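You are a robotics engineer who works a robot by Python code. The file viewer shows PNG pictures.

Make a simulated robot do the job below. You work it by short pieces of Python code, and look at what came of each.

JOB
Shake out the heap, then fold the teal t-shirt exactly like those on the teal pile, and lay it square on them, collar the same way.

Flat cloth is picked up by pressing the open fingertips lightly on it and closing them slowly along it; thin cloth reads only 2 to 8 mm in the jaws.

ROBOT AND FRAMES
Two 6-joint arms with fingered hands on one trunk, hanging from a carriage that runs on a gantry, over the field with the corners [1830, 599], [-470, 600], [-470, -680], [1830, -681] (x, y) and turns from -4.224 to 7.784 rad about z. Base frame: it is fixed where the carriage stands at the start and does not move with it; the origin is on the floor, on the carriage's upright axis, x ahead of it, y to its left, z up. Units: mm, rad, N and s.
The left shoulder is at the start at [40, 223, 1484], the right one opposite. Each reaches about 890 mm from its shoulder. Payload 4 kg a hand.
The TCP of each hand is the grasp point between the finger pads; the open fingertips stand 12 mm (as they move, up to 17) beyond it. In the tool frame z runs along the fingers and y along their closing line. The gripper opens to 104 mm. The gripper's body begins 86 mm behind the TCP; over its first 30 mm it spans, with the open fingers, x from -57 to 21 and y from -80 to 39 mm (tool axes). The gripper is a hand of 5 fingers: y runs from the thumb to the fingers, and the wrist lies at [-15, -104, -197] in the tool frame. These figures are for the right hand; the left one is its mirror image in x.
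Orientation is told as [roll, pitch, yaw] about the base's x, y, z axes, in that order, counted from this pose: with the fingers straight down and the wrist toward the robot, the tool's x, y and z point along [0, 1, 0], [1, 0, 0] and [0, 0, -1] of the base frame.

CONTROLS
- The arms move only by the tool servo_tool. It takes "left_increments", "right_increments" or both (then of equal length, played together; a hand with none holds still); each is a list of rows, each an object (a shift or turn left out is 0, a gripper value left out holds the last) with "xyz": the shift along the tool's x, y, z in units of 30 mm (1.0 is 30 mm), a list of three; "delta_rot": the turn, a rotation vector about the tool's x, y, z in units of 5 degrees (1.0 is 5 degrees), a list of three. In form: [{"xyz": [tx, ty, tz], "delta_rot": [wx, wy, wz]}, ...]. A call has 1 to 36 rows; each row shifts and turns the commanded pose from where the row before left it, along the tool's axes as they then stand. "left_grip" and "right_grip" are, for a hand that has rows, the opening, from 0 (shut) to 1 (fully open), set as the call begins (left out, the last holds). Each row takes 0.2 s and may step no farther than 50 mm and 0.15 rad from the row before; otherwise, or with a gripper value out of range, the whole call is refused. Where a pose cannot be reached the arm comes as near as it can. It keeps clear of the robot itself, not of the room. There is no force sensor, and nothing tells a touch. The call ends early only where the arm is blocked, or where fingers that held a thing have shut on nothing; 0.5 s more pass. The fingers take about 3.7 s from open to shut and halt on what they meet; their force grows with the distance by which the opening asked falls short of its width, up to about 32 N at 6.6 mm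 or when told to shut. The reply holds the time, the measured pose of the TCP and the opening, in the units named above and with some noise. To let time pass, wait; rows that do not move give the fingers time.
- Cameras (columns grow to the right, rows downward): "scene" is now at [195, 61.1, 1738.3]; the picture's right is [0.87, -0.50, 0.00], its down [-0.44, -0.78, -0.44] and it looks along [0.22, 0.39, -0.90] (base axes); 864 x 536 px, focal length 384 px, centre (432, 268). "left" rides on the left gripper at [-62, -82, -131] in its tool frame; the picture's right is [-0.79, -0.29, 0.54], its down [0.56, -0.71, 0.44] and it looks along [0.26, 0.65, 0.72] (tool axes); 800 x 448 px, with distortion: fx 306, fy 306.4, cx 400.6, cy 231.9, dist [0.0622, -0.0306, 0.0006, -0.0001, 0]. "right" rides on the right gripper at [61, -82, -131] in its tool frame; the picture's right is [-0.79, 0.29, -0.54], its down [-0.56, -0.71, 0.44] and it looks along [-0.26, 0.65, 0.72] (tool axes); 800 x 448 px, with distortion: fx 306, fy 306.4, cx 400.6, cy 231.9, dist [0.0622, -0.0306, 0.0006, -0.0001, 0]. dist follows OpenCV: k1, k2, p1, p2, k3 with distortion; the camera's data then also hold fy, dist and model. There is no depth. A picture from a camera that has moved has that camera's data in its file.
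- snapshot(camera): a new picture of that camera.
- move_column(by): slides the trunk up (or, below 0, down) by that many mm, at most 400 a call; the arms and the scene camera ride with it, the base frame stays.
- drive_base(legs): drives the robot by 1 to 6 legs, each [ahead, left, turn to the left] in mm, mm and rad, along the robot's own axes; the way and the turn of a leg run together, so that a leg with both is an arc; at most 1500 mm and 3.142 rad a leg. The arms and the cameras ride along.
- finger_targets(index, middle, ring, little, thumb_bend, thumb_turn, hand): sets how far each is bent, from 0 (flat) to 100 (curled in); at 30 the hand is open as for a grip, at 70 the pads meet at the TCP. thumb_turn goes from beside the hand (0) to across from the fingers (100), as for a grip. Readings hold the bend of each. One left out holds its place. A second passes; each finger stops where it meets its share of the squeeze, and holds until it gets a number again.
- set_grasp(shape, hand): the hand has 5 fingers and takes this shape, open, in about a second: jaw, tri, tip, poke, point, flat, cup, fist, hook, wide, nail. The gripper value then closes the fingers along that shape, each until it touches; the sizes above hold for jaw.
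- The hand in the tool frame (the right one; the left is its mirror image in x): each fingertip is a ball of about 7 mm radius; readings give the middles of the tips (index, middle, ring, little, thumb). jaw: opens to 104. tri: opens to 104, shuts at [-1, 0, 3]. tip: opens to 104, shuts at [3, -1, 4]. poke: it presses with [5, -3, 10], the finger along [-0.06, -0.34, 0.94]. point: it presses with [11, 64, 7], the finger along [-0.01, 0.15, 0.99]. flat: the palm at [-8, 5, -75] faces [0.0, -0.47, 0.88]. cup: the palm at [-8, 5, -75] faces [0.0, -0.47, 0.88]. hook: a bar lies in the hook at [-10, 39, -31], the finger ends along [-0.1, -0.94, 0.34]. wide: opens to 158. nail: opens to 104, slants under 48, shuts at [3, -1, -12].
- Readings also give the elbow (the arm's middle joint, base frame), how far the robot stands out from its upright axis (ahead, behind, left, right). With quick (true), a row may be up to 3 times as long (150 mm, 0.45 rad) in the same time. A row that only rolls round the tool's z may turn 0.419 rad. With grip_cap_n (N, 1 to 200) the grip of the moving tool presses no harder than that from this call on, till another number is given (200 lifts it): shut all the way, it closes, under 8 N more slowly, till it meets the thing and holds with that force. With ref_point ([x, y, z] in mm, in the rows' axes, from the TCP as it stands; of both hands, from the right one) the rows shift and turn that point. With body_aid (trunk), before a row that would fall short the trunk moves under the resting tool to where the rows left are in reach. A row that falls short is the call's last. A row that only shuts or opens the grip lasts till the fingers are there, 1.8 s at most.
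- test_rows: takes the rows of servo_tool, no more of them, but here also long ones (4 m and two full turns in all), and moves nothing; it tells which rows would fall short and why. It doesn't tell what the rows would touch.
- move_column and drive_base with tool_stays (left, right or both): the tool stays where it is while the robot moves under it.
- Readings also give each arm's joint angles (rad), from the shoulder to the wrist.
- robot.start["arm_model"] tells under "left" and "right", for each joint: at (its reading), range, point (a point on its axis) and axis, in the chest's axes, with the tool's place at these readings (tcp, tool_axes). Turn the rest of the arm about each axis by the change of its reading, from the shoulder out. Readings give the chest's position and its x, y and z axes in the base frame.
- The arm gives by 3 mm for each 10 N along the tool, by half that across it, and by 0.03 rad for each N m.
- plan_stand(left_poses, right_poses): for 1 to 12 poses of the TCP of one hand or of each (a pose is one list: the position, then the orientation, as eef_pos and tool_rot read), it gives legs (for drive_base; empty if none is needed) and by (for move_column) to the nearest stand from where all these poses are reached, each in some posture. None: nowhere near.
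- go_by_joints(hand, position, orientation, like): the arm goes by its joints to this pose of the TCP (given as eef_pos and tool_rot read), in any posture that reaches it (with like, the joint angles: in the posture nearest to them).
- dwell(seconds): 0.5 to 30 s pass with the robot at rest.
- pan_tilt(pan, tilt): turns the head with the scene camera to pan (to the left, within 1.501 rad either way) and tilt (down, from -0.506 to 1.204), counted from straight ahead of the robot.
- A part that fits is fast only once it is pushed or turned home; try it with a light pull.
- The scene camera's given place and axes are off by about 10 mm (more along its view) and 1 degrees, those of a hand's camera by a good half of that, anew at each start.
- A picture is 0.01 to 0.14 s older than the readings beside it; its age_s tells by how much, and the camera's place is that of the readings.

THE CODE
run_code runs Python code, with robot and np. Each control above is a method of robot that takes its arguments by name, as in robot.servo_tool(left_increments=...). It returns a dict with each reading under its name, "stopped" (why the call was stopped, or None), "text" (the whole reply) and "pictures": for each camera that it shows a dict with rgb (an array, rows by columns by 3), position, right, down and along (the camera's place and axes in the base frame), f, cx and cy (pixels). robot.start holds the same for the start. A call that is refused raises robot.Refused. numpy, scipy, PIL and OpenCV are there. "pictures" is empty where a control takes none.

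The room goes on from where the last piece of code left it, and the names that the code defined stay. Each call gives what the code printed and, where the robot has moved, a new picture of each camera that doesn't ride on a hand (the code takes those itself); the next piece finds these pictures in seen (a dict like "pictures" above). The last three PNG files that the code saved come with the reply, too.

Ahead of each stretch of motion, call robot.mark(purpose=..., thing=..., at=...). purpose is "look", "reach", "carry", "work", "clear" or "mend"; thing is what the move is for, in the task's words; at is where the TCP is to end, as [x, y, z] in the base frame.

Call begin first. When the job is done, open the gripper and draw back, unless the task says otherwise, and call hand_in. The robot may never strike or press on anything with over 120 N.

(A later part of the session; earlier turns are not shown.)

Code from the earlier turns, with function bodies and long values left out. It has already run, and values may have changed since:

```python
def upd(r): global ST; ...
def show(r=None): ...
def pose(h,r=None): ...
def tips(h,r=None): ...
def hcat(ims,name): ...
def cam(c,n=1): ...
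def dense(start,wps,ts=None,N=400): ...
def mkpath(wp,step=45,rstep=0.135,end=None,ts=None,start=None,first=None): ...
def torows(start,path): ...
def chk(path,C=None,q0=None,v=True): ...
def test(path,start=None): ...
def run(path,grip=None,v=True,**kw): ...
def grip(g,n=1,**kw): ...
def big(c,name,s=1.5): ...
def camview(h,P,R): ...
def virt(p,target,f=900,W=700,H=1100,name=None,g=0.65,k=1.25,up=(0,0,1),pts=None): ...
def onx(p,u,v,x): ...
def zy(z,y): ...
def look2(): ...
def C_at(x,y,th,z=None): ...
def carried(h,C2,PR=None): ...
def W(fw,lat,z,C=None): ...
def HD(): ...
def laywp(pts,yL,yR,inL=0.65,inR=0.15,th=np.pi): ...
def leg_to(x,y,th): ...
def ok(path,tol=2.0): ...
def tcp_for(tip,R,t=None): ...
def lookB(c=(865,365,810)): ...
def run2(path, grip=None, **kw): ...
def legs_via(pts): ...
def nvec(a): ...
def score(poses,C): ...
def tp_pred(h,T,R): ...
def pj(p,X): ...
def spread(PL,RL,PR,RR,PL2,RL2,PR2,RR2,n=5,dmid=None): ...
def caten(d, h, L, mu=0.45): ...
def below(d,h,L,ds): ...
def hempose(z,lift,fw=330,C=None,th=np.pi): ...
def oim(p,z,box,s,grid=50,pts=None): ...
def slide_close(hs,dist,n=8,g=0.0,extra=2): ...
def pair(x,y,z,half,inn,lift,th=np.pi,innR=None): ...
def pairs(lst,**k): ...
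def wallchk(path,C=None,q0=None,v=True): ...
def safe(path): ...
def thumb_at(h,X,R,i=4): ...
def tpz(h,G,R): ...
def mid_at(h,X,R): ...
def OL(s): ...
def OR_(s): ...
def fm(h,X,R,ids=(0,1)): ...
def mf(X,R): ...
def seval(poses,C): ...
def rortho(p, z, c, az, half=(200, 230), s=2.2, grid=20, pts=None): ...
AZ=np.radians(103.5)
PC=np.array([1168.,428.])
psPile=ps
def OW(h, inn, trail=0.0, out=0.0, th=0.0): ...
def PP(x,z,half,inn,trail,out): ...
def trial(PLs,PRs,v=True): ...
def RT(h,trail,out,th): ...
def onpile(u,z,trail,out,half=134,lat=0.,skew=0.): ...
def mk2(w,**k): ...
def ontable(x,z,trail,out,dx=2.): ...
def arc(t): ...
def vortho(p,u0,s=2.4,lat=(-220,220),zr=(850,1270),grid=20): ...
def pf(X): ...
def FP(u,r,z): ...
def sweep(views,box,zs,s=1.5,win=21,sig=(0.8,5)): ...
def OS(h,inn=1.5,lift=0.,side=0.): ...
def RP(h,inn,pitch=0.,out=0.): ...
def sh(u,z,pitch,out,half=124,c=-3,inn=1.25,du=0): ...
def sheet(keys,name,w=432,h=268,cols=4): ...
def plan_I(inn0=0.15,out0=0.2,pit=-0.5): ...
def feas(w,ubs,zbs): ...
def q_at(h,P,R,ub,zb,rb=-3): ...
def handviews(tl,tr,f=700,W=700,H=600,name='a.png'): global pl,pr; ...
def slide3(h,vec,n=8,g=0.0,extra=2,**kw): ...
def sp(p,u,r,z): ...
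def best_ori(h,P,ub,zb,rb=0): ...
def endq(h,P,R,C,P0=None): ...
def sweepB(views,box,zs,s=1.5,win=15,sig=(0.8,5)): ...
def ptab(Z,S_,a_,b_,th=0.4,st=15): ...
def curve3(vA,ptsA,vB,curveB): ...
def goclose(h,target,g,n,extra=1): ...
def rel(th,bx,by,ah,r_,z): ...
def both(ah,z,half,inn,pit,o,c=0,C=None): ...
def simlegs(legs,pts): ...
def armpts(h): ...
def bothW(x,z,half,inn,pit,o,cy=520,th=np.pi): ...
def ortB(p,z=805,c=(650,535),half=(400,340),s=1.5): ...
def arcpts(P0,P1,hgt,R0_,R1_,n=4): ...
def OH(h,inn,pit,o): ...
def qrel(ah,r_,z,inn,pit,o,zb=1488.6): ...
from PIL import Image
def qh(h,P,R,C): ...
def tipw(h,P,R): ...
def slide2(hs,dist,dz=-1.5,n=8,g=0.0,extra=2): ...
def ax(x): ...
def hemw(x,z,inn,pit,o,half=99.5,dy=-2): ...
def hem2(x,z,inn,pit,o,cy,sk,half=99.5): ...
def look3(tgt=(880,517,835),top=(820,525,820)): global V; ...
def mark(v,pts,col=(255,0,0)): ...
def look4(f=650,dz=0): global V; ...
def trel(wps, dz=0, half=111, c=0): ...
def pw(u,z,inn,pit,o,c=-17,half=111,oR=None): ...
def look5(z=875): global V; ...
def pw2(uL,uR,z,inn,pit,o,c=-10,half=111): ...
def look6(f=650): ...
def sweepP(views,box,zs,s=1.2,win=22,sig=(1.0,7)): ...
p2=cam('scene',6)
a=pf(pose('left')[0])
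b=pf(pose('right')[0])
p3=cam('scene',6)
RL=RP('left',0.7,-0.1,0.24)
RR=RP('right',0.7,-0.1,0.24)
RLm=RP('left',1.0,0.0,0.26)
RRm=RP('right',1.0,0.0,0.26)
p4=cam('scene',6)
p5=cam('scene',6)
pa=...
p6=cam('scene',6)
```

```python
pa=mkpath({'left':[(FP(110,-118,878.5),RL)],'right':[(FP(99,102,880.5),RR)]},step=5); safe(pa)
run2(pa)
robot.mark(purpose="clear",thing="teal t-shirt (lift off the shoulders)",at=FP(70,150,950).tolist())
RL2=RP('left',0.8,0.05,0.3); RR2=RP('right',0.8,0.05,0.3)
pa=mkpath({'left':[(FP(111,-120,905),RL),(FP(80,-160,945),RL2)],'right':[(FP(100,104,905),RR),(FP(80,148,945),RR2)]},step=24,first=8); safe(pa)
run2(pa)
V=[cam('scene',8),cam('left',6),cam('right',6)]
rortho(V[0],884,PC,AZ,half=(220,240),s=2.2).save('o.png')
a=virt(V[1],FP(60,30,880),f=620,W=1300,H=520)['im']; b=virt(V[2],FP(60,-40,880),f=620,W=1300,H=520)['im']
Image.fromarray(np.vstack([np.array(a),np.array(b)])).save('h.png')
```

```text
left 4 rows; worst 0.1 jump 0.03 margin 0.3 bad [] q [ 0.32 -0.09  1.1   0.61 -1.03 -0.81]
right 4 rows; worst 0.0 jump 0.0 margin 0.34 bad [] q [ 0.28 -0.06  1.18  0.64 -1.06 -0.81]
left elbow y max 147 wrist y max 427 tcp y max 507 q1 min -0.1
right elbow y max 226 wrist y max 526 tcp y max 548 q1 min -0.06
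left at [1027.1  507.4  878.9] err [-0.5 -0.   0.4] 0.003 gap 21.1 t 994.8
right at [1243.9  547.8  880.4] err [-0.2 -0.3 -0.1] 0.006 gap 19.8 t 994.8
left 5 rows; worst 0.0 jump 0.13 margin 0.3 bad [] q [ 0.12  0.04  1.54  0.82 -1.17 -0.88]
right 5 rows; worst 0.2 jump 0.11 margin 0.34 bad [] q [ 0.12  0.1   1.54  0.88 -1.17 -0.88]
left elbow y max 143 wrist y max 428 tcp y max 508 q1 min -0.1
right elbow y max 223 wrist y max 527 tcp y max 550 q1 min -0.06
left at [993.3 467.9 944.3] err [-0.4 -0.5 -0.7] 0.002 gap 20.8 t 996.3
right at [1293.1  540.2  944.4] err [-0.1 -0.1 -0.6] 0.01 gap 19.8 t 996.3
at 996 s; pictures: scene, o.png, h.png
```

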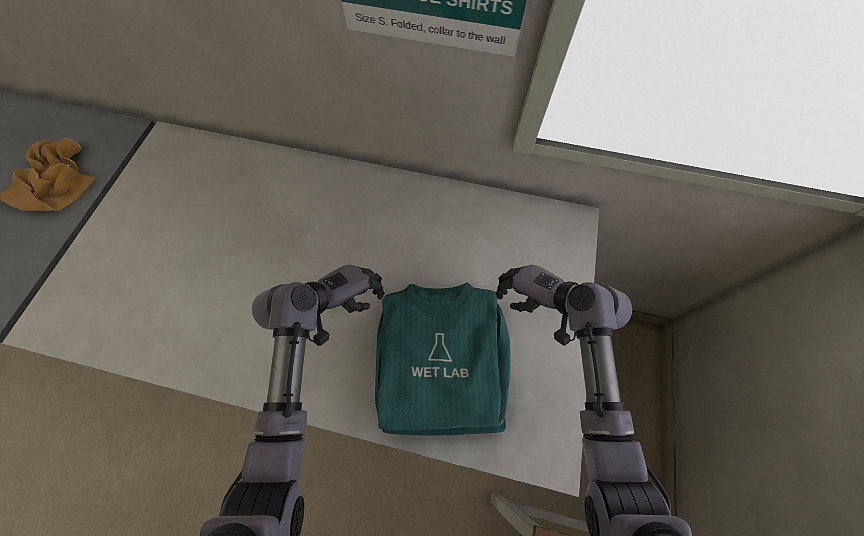

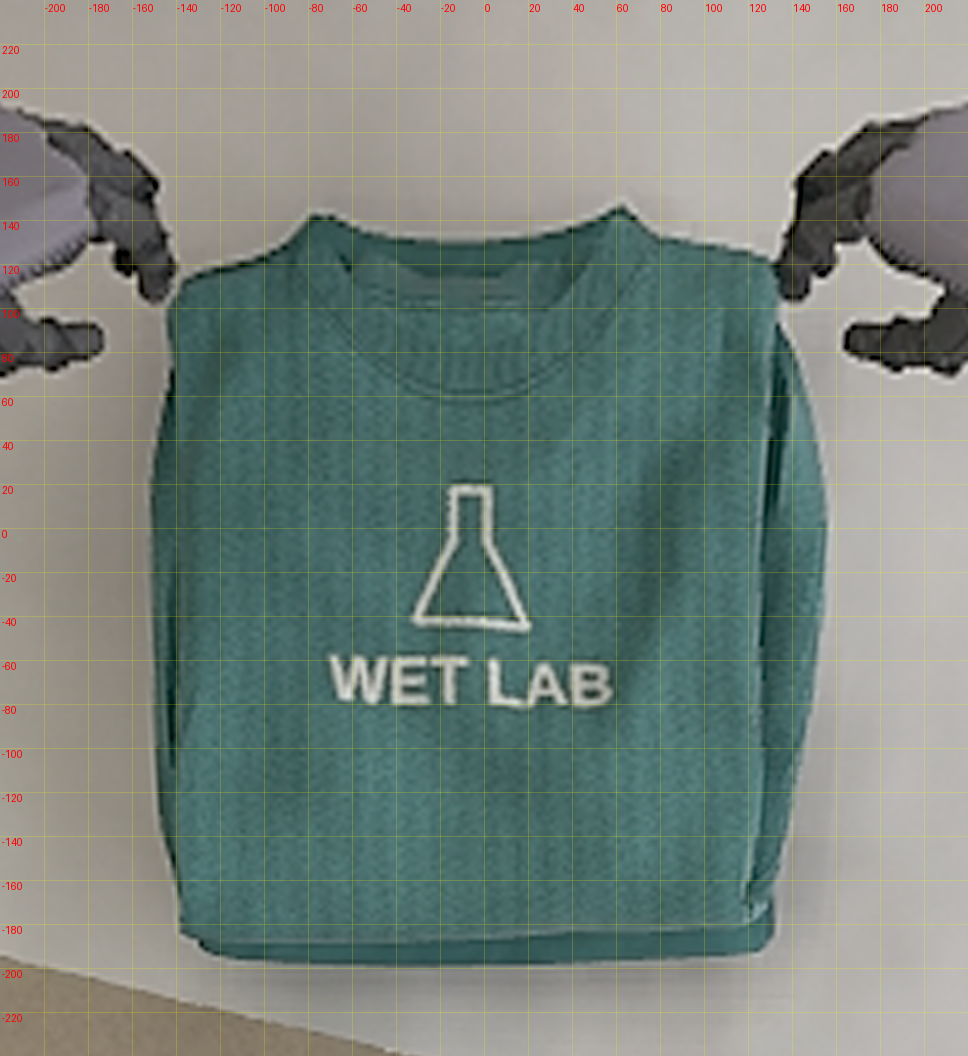

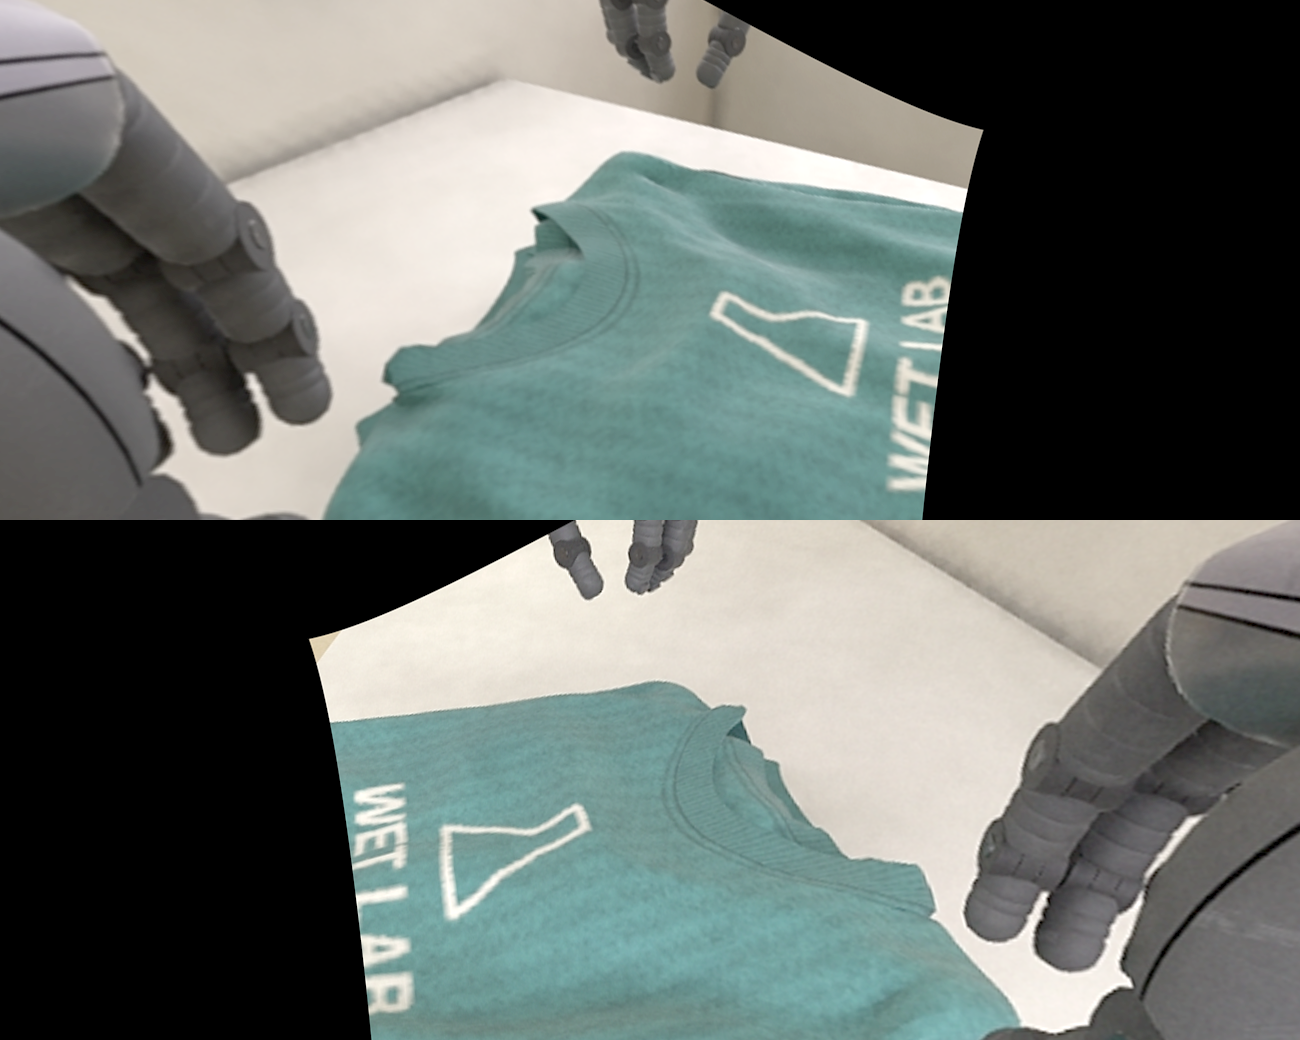

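```python
print([pf(v['position']) for v in V])
ul=(np.cos(AZ),np.sin(AZ),0)
a=virt(V[1],FP(0,-145,865),f=520,W=650,H=900,up=ul)['im']; b=virt(V[2],FP(0,140,865),f=520,W=650,H=900,up=ul)['im']
hcat([a,b],'h.png')
hcat([rortho(V[1],865,PC,AZ,half=(200,200),s=1.7),rortho(V[2],865,PC,AZ,half=(200,200),s=1.7)],'h2.png')
```

```text
[array([-206.7,  -26.5, 1761.7]), array([ -28.1, -211.7, 1058. ]), array([ -28.4,  197.2, 1062.6])]
at 996 s; pictures: h.png, h2.png
```

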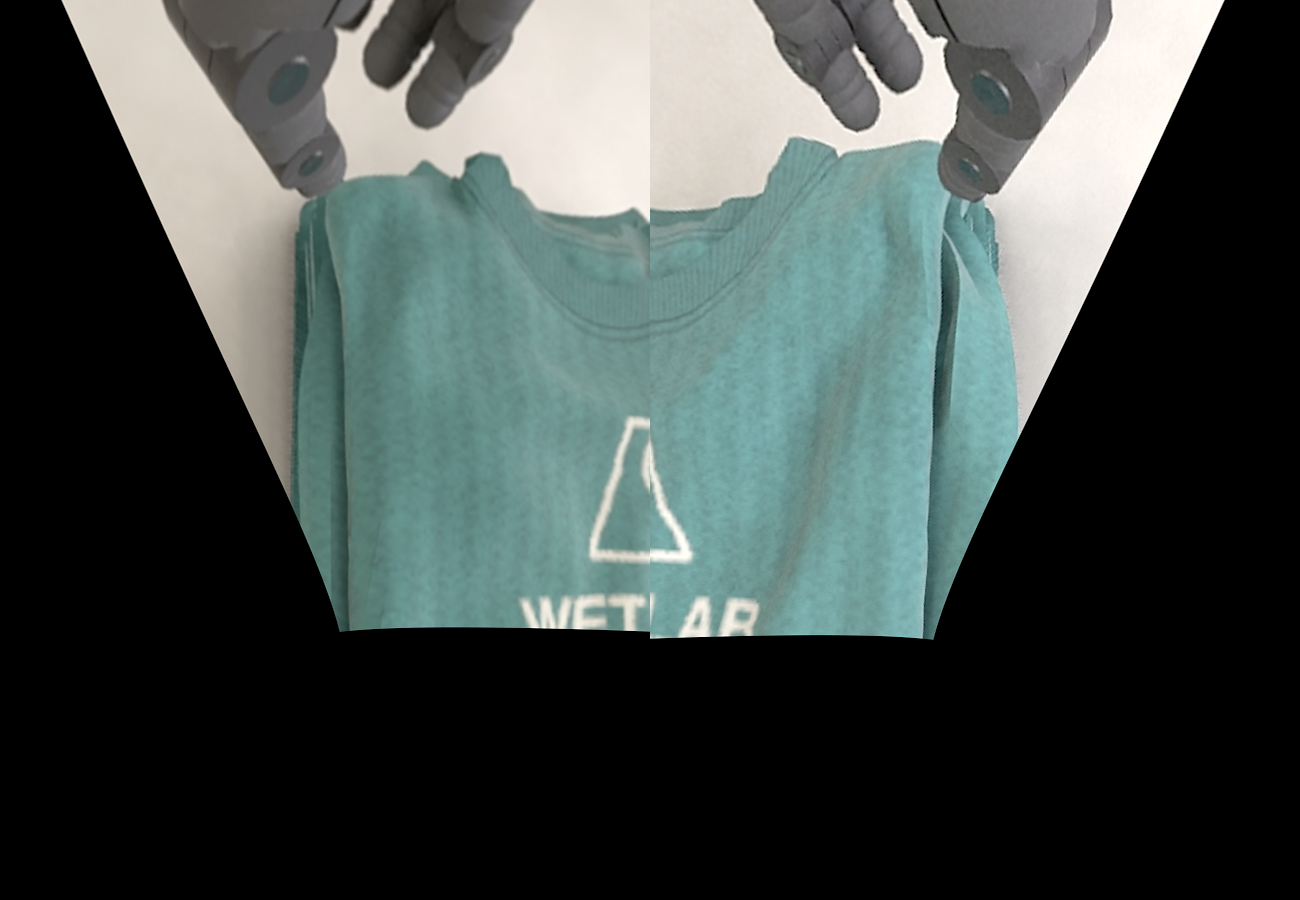

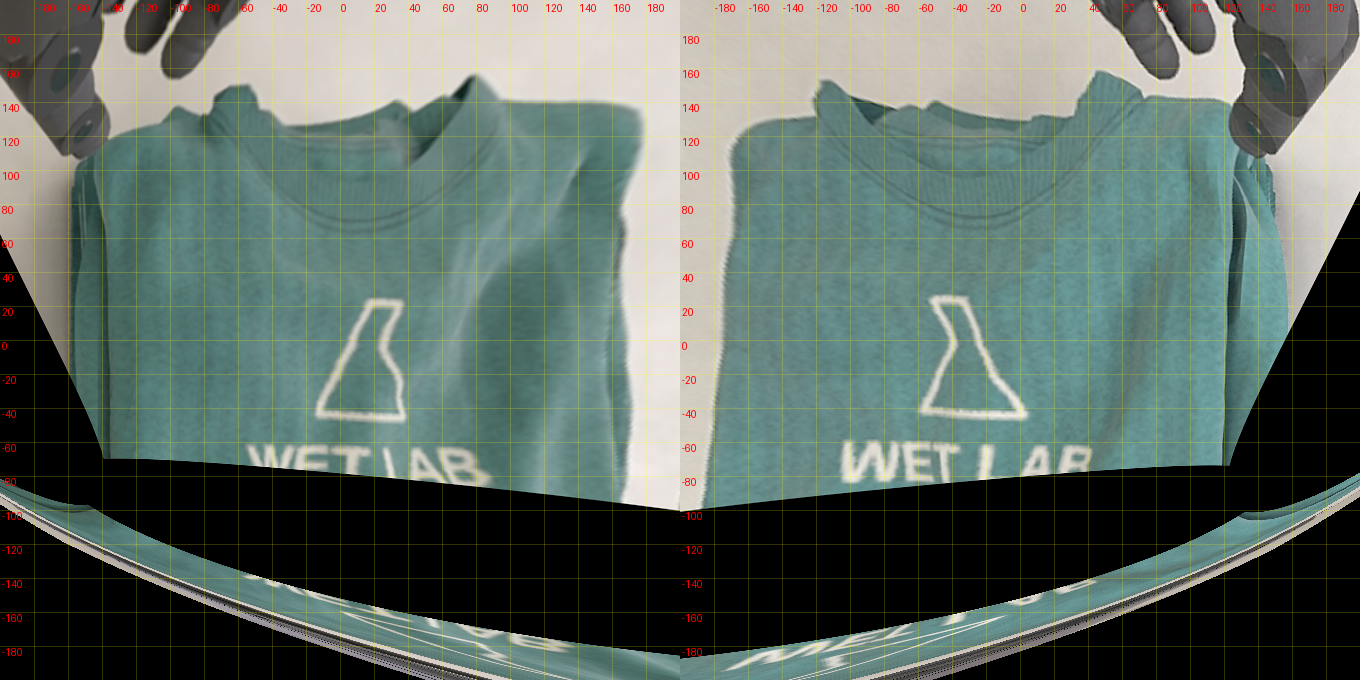

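```python
def sidep(h,u,r,z,g=88,inn=1.45,pit=-0.05,o=0.2):
    # TCP pose that puts the middle fingertip at (u,r,z)
    R=RP(h,inn,pit,o); t=np.array([10. if h=='left' else -10.,g/2+7,4.])
    return FP(u,r,z)-R@t,R
pa=mkpath({'left':[sidep('left',20,-170,925),sidep('left',-20,-173,885),sidep('left',-20,-172,868.5)],'right':[sidep('right',30,168,925),sidep('right',0,177,885),sidep('right',0,176,868.5)]},step=14,rstep=0.09,end=6); safe(pa)
robot.mark(purpose="reach",thing="teal t-shirt (side edges, to tuck them in)",at=pa['right'][-1][0].tolist())
run2(pa,grip={'left':0.85,'right':0.85})
for h in ('left','right'): print(h,[pf(t).round().tolist() for t in tips(h)])
def look7(f=600):
    global V
    V=[cam('scene',6),cam('left',4),cam('right',4)]
    hcat([virt(V[1],tips('left')[1],f=f,W=700,H=560)['im'],virt(V[2],tips('right')[1],f=f,W=700,H=560)['im']],'h.png')
    rortho(V[0],878,PC,AZ,half=(220,240),s=2.0).save('o.png')
look7()
```

```text
left 14 rows; worst 0.2 jump 0.08 margin 0.44 bad [] q [ 0.08  0.19  1.35  1.03 -1.47 -1.57]
right 14 rows; worst 0.2 jump 0.08 margin 0.44 bad [] q [ 0.17  0.26  1.22  1.1  -1.48 -1.63]
left elbow y max 76 wrist y max 369 tcp y max 460 q1 min 0.08
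right elbow y max 223 wrist y max 536 tcp y max 539 q1 min 0.14
left at [963.2 341.3 863.3] err [ 1.8  0.3 -0.1] 0.007 gap 88.3 t 999.6
right at [1390.6  465.8  863.4] err [-0.2  1.1 -0. ] 0.007 gap 90.2 t 999.6
left [[-39.0, -168.0, 870.0], [-20.0, -170.0, 868.0], [0.0, -173.0, 870.0], [23.0, -184.0, 882.0], [-44.0, -269.0, 850.0]]
right [[-19.0, 173.0, 871.0], [1.0, 176.0, 870.0], [20.0, 179.0, 870.0], [43.0, 190.0, 882.0], [-22.0, 276.0, 850.0]]
at 1000 s; pictures: scene, h.png, o.png
```

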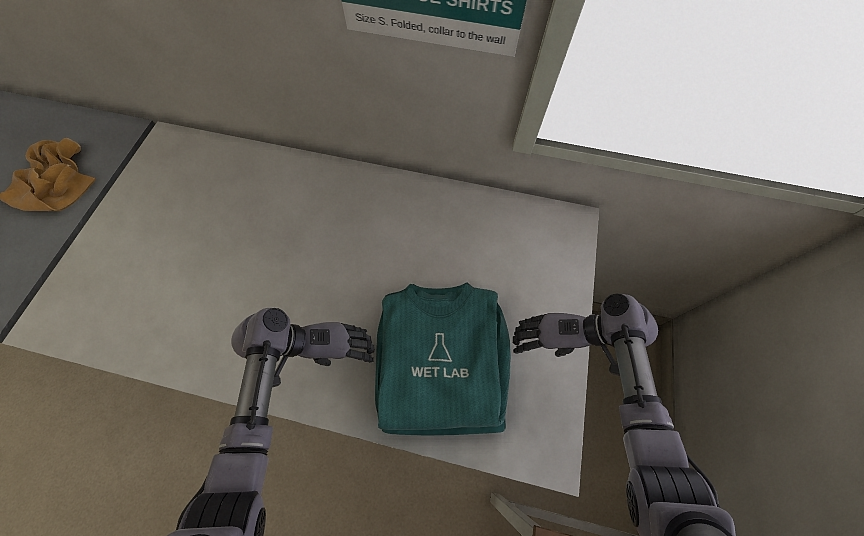

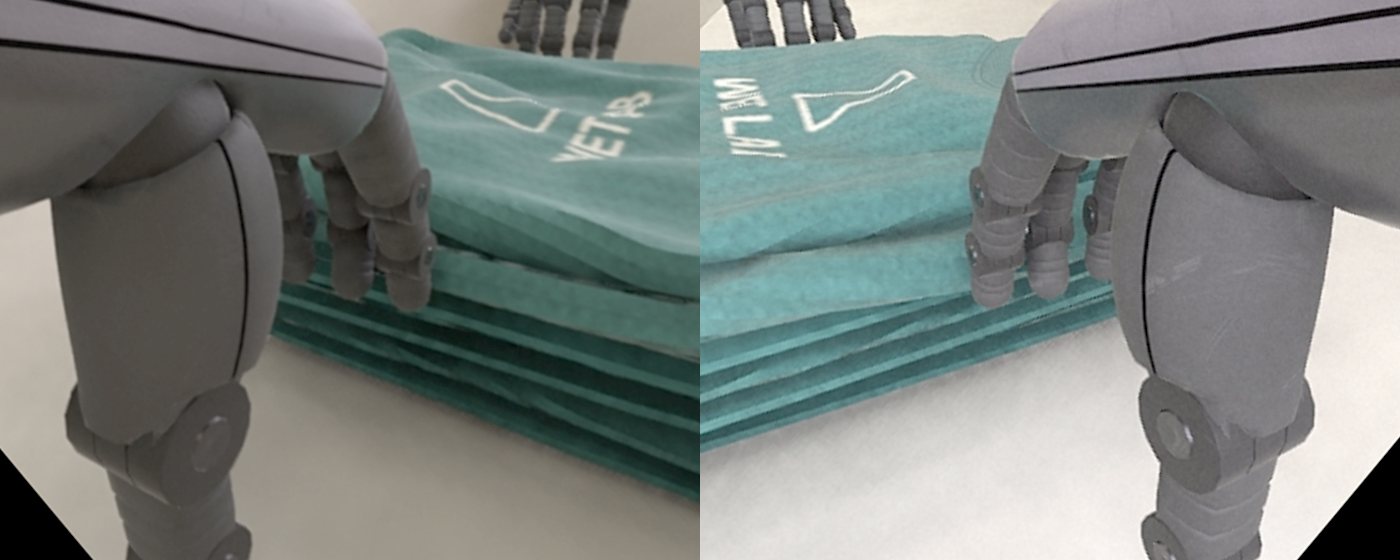

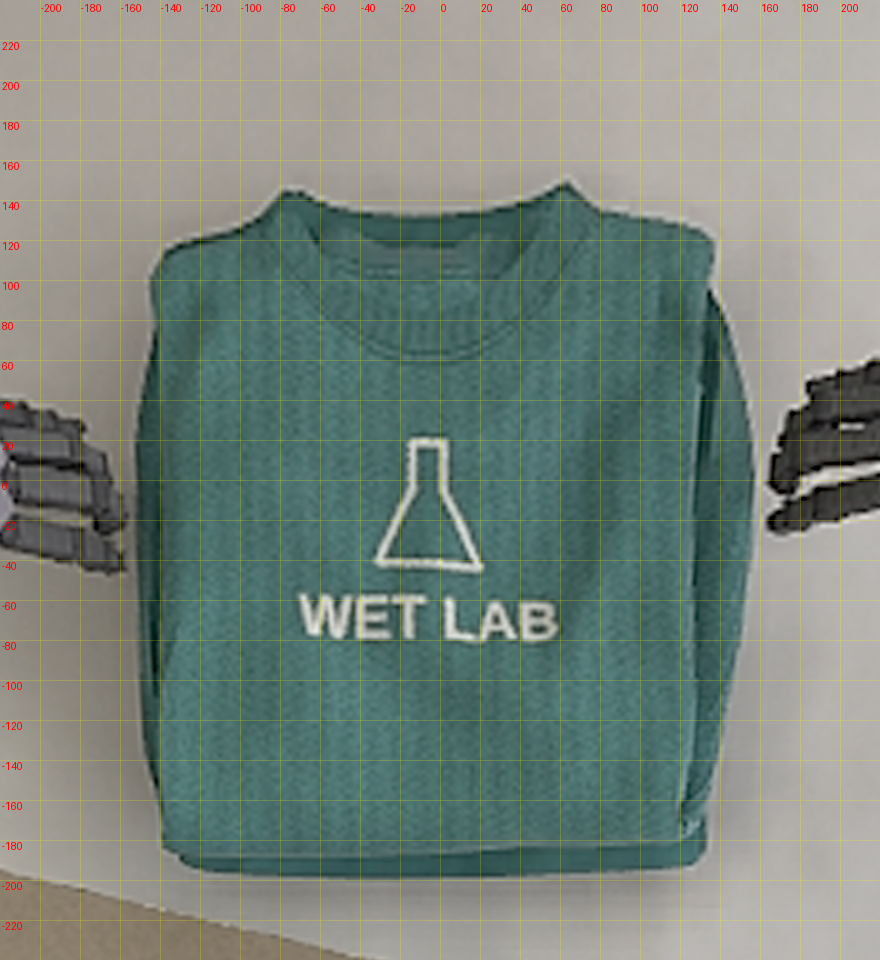

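```python
robot.mark(purpose="work",thing="teal t-shirt (tuck the side edges in)",at=sidep('right',0,134,869)[0].tolist())
pa=mkpath({'left':[sidep('left',-20,-144,869)],'right':[sidep('right',0,134,869)]},step=5); safe(pa)
run2(pa)
pIn=cam('scene',6)
pa=mkpath({'left':[sidep('left',-20,-170,872)],'right':[sidep('right',0,168,872)]},step=9); safe(pa)
run2(pa)
look7()
hcat([rortho(v,878,PC,AZ,half=(180,220),s=1.9) for v in (pIn,V[0])],'o.png')
```

```text
left 9 rows; worst 0.0 jump 0.01 margin 0.53 bad [] q [ 0.07  0.12  1.38  0.97 -1.47 -1.55]
right 9 rows; worst 0.0 jump 0.01 margin 0.53 bad [] q [ 0.14  0.17  1.28  1.02 -1.47 -1.58]
left elbow y max 49 wrist y max 325 tcp y max 348 q1 min 0.12
right elbow y max 214 wrist y max 509 tcp y max 465 q1 min 0.17
left at [987.5 348.5 864.2] err [-1.1  1.   0.3] 0.003 gap 89.0 t 1001.9
right at [1349.8  454.5  863.7] err [-0.2 -0.4 -0.2] 0.006 gap 89.9 t 1001.9
left 4 rows; worst 0.0 jump 0.01 margin 0.53 bad [] q [ 0.07  0.18  1.37  1.03 -1.48 -1.56]
right 4 rows; worst 0.1 jump 0.02 margin 0.53 bad [] q [ 0.15  0.24  1.25  1.09 -1.48 -1.61]
left elbow y max 50 wrist y max 324 tcp y max 347 q1 min 0.14
right elbow y max 210 wrist y max 507 tcp y max 463 q1 min 0.19
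left at [963.5 341.  866.3] err [ 0.2 -0.5 -0.6] 0.007 gap 89.0 t 1003.2
right at [1384.6  462.9  866.9] err [ 1.6  0.1 -0. ] 0.006 gap 90.5 t 1003.2
at 1003 s; pictures: scene, h.png, o.png
```

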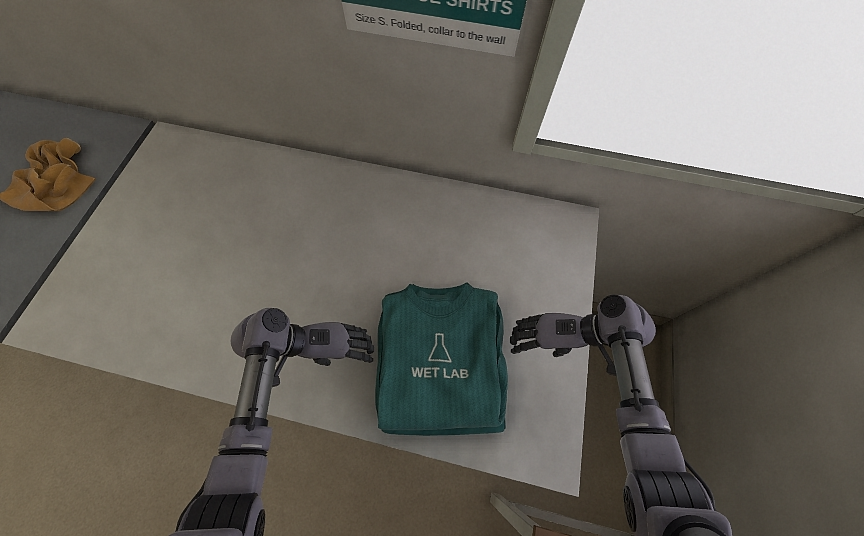

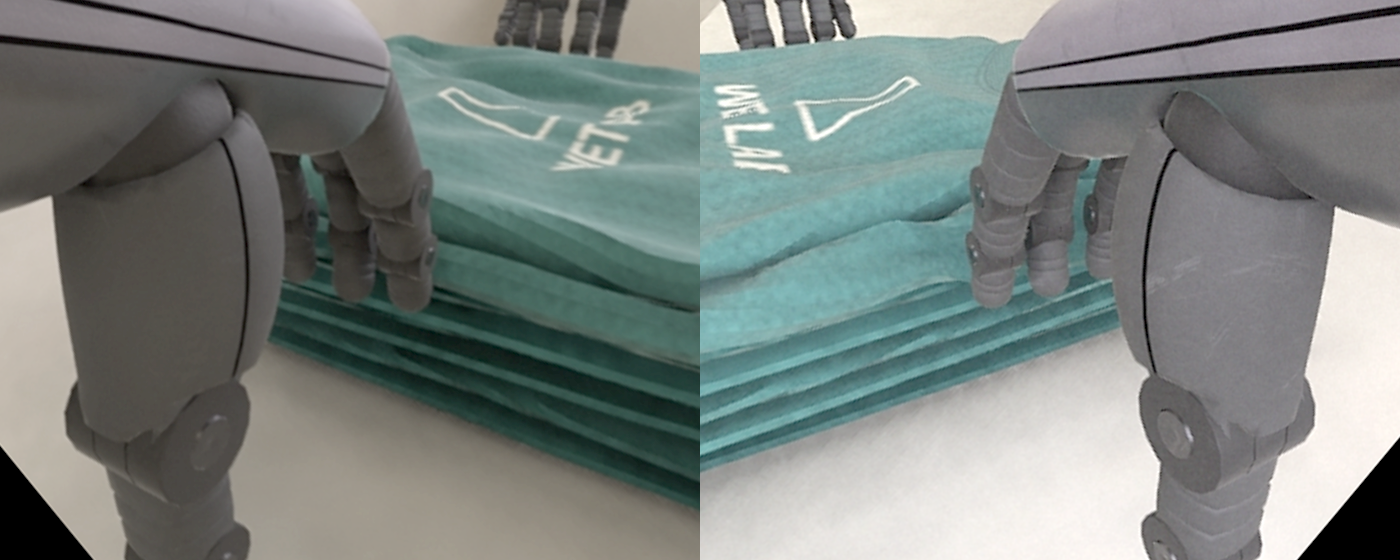

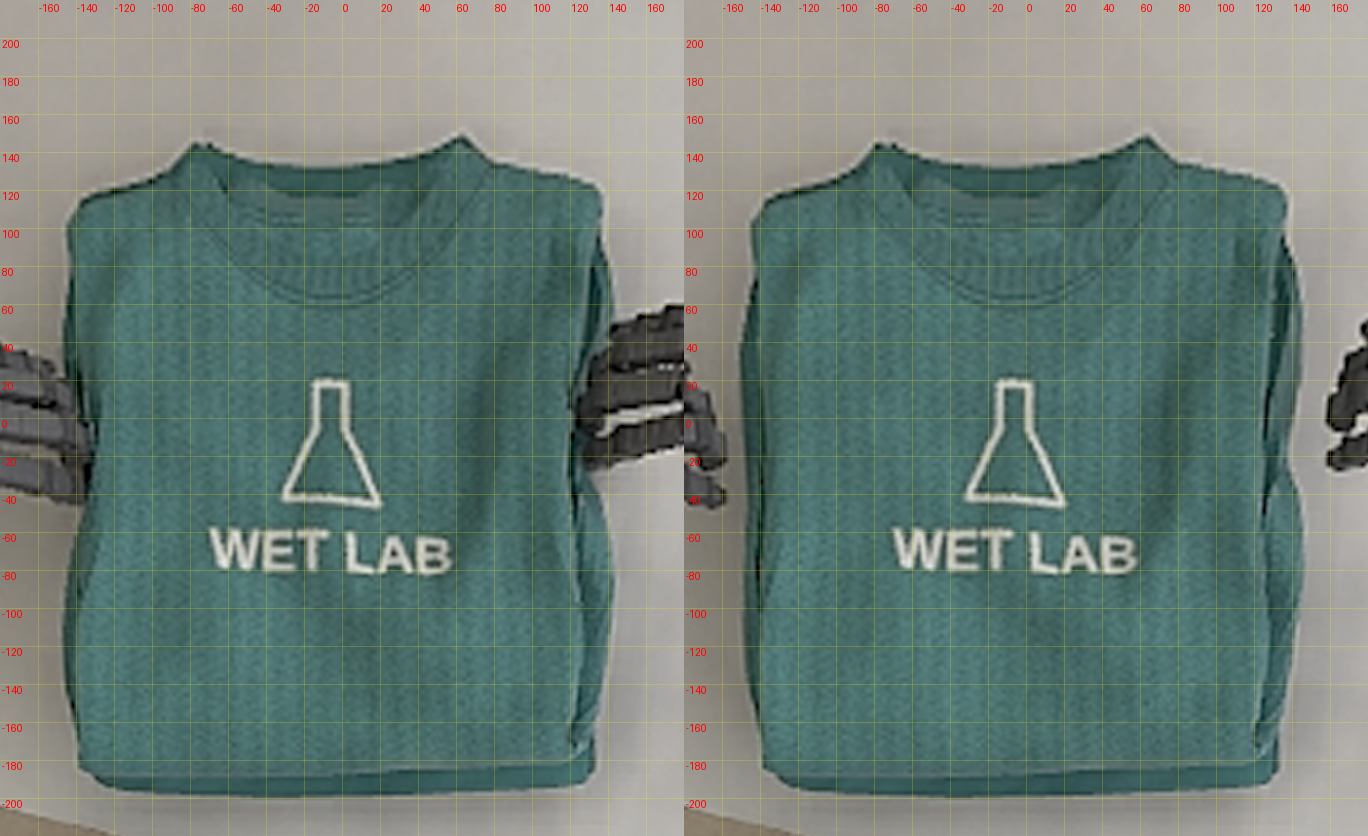

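```python
pa=mkpath({'left':[(FP(-45,-245,920),RP('left',1.35,0,0.25)),(FP(-70,-270,1010),RP('left',1.15,0.1,0.3))],'right':[(FP(-25,238,920),RP('right',1.35,0,0.25)),(FP(-70,245,1010),RP('right',1.15,0.1,0.3))]},step=30,first=12); safe(pa)
robot.mark(purpose="clear",thing="teal t-shirt (on the pile)",at=FP(-70,245,1010).tolist())
run2(pa,grip={'left':1.0,'right':1.0})
upd(robot.dwell(seconds=1.0))
V=[cam('scene',8),cam('left',8),cam('right',8)]
hcat([rortho(V[0],886,PC,AZ,half=(190,230),s=1.9),rortho(V[0],858,PC,AZ,half=(190,230),s=1.9)],'o.png')
a=virt(V[1],FP(-25,-10,870),f=800,W=1100,H=600)['im']; b=virt(V[2],FP(-25,0,870),f=800,W=1100,H=600)['im']
Image.fromarray(np.vstack([np.array(a),np.array(b)])).save('h.png'); show()
```

```text
left 7 rows; worst 0.0 jump 0.12 margin 0.49 bad [] q [-0.31  0.66  2.02  1.45 -1.09 -1.08]
right 7 rows; worst 0.0 jump 0.13 margin 0.51 bad [] q [-0.32  0.7   2.01  1.49 -1.06 -1.1 ]
left elbow y max 34 wrist y max 311 tcp y max 338 q1 min 0.21
right elbow y max 202 wrist y max 503 tcp y max 463 q1 min 0.27
left at [ 922.8  297.  1010.9] err [1.  0.1 0.9] 0.006 gap 97.3 t 1005.0
right at [1421.9  416.6 1010.8] err [-0.7 -0.5  0.8] 0.003 gap 96.7 t 1005.0
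time_s 1006.0; left_eef_pos [922.5, 297.1, 1010.5]; left_tool_rot [-0.035, -0.311, 0.644]; left_finger_gap 97.3; right_eef_pos [1421.9, 416.8, 1010.3]; right_tool_rot [0.03, -0.314, 2.971]; right_finger_gap 96.7; robot x, y, heading [1249.3, 17.2, 1.806]; chest position [1248.2, 20.3, 1488.6]; trunk travel left (down, up) [-662.0, 138.0];
at 1009 s; pictures: scene, o.png, h.png
```

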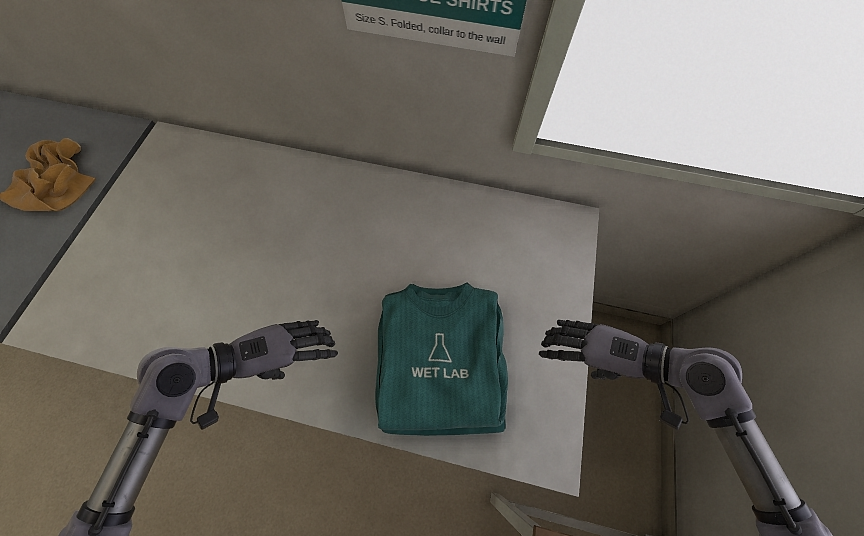

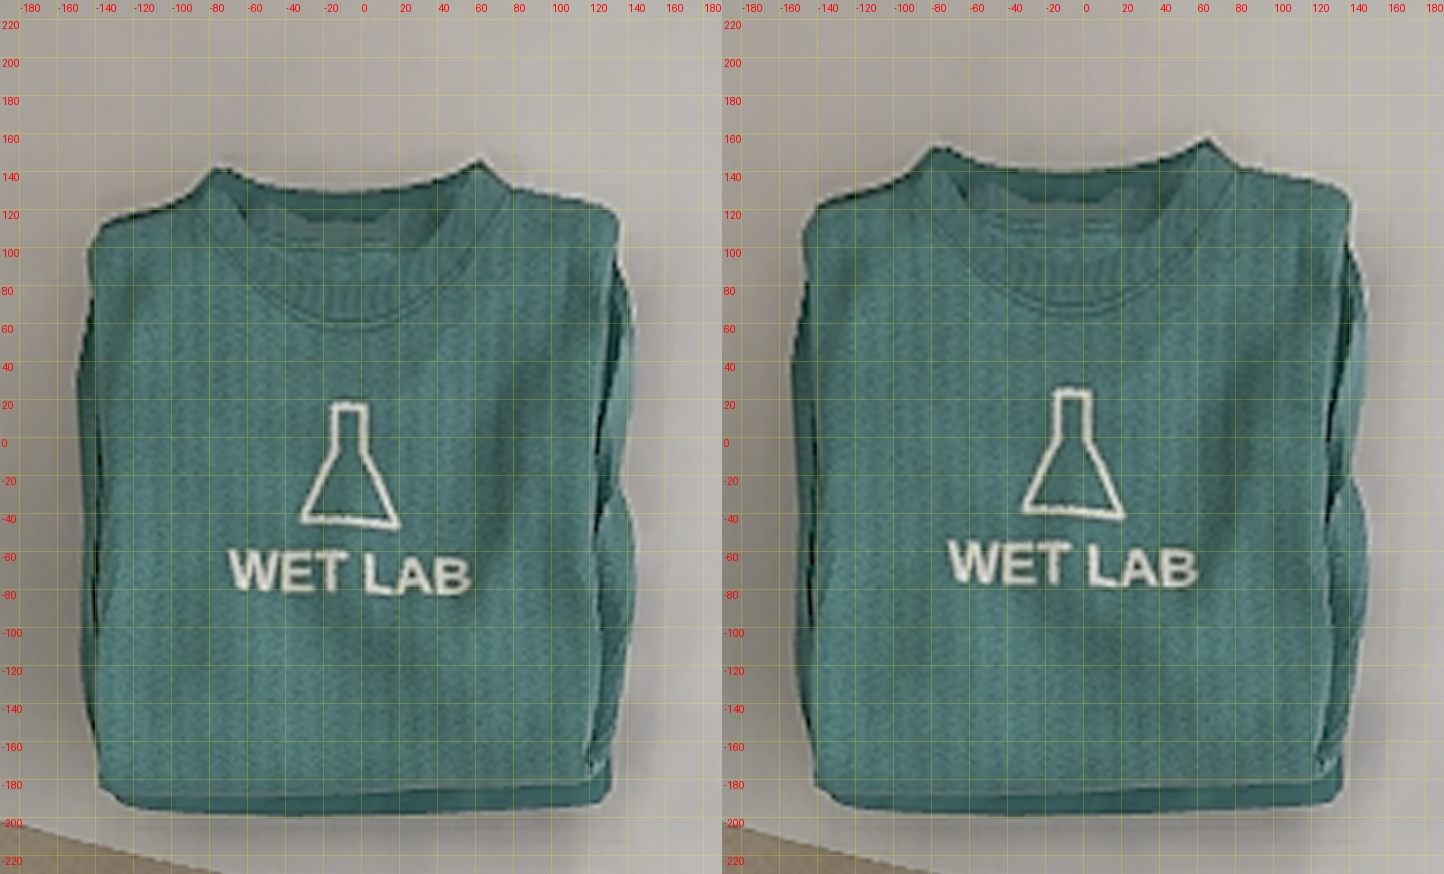

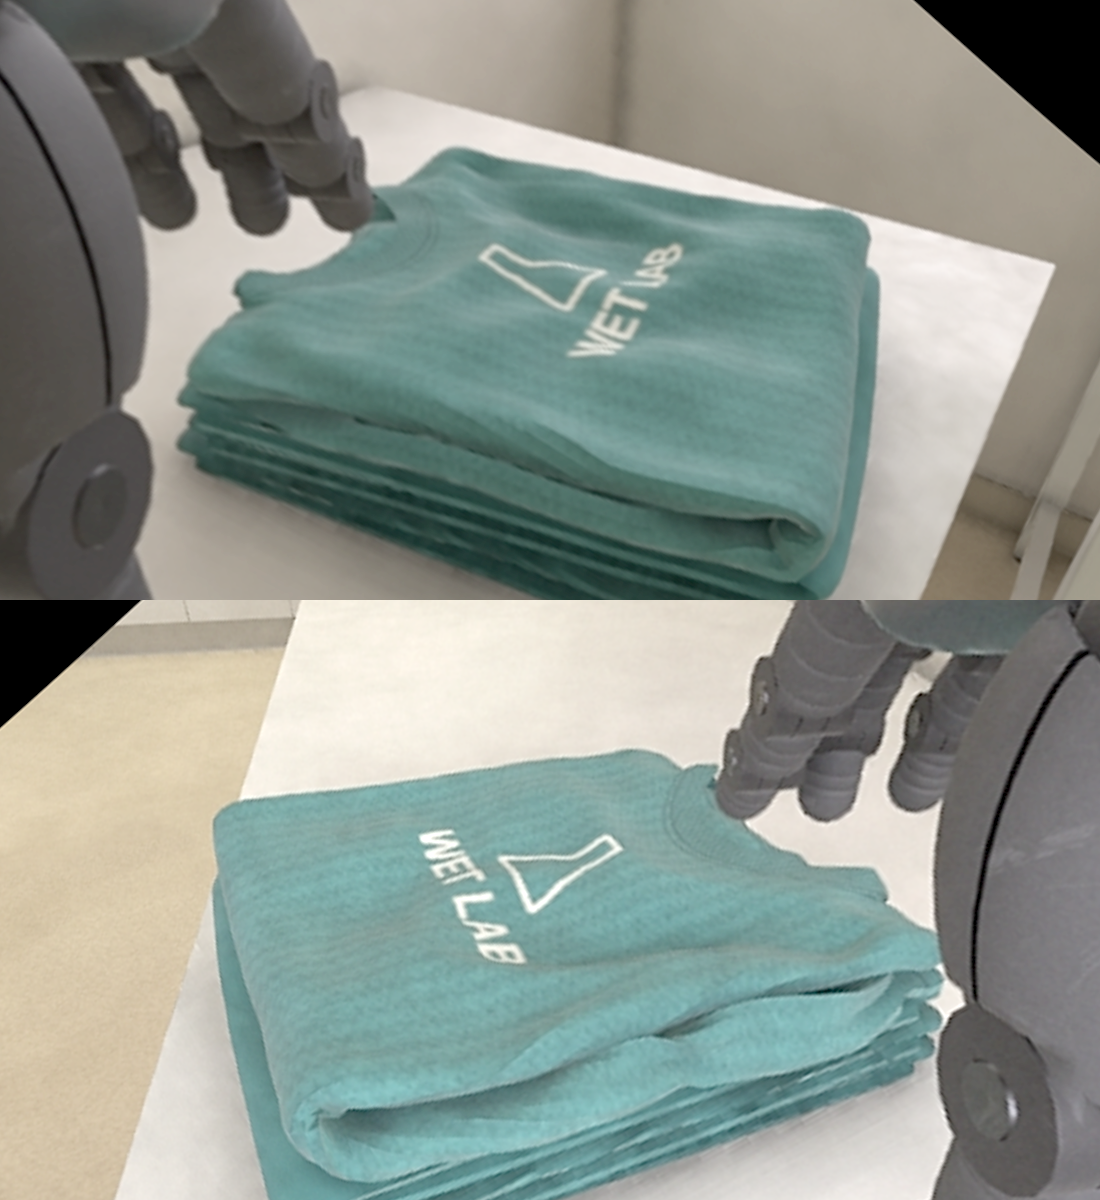

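```python
import linecache,re
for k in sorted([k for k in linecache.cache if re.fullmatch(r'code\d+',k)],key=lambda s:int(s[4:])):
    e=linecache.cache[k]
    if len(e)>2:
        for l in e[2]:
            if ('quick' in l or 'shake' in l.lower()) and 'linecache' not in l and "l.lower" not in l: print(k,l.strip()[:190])
hcat([rortho(psPile,858,PC,AZ,half=(190,230),s=1.6),rortho(V[0],858,PC,AZ,half=(190,230),s=1.6)],'o.png')
```

```text
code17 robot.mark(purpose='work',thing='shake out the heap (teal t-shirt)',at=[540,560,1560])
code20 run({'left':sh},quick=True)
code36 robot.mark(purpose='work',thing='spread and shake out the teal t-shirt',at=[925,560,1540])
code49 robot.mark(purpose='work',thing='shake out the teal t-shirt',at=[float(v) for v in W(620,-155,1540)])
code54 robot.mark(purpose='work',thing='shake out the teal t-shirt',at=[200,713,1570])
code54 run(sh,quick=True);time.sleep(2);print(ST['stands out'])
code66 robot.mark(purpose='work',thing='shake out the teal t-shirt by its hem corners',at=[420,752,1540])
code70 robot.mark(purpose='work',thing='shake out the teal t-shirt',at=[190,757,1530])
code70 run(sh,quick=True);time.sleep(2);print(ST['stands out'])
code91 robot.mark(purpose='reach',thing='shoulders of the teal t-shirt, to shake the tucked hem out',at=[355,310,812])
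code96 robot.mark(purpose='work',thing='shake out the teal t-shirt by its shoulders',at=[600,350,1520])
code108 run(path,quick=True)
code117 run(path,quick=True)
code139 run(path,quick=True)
at 1009 s; pictures: o.png
```

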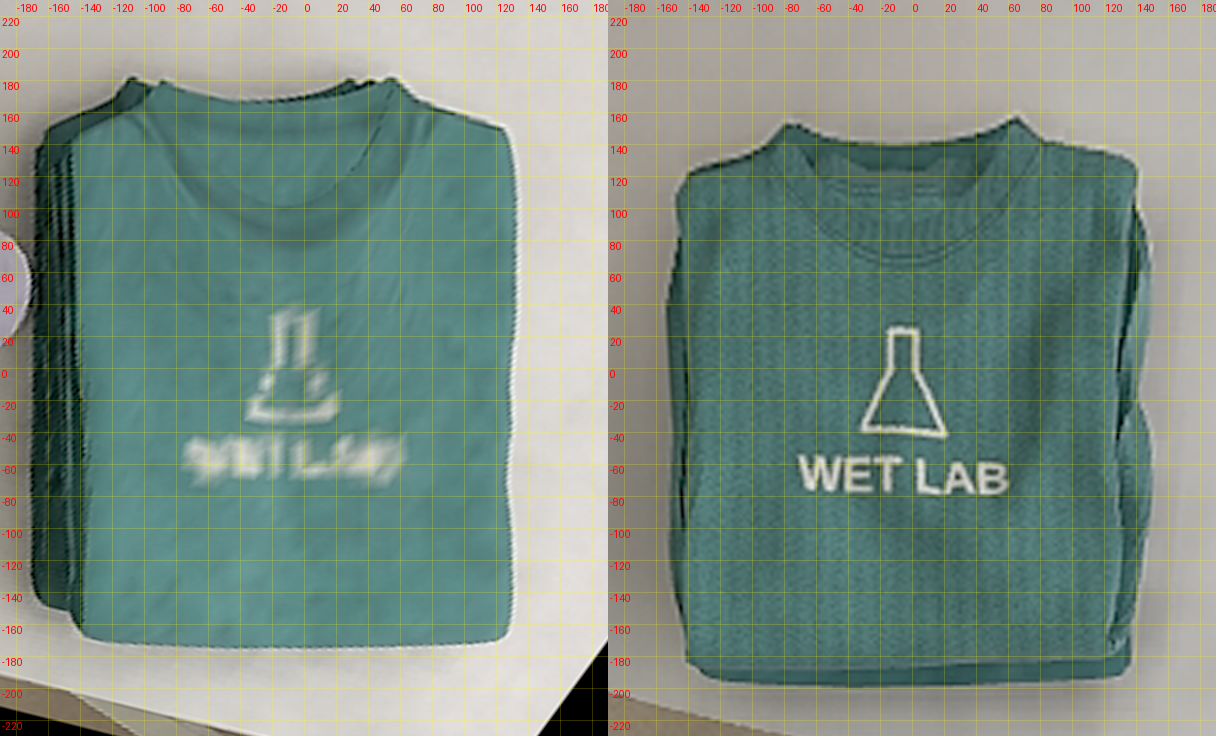

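Request:
hand_in()

```text
Handed in.
```

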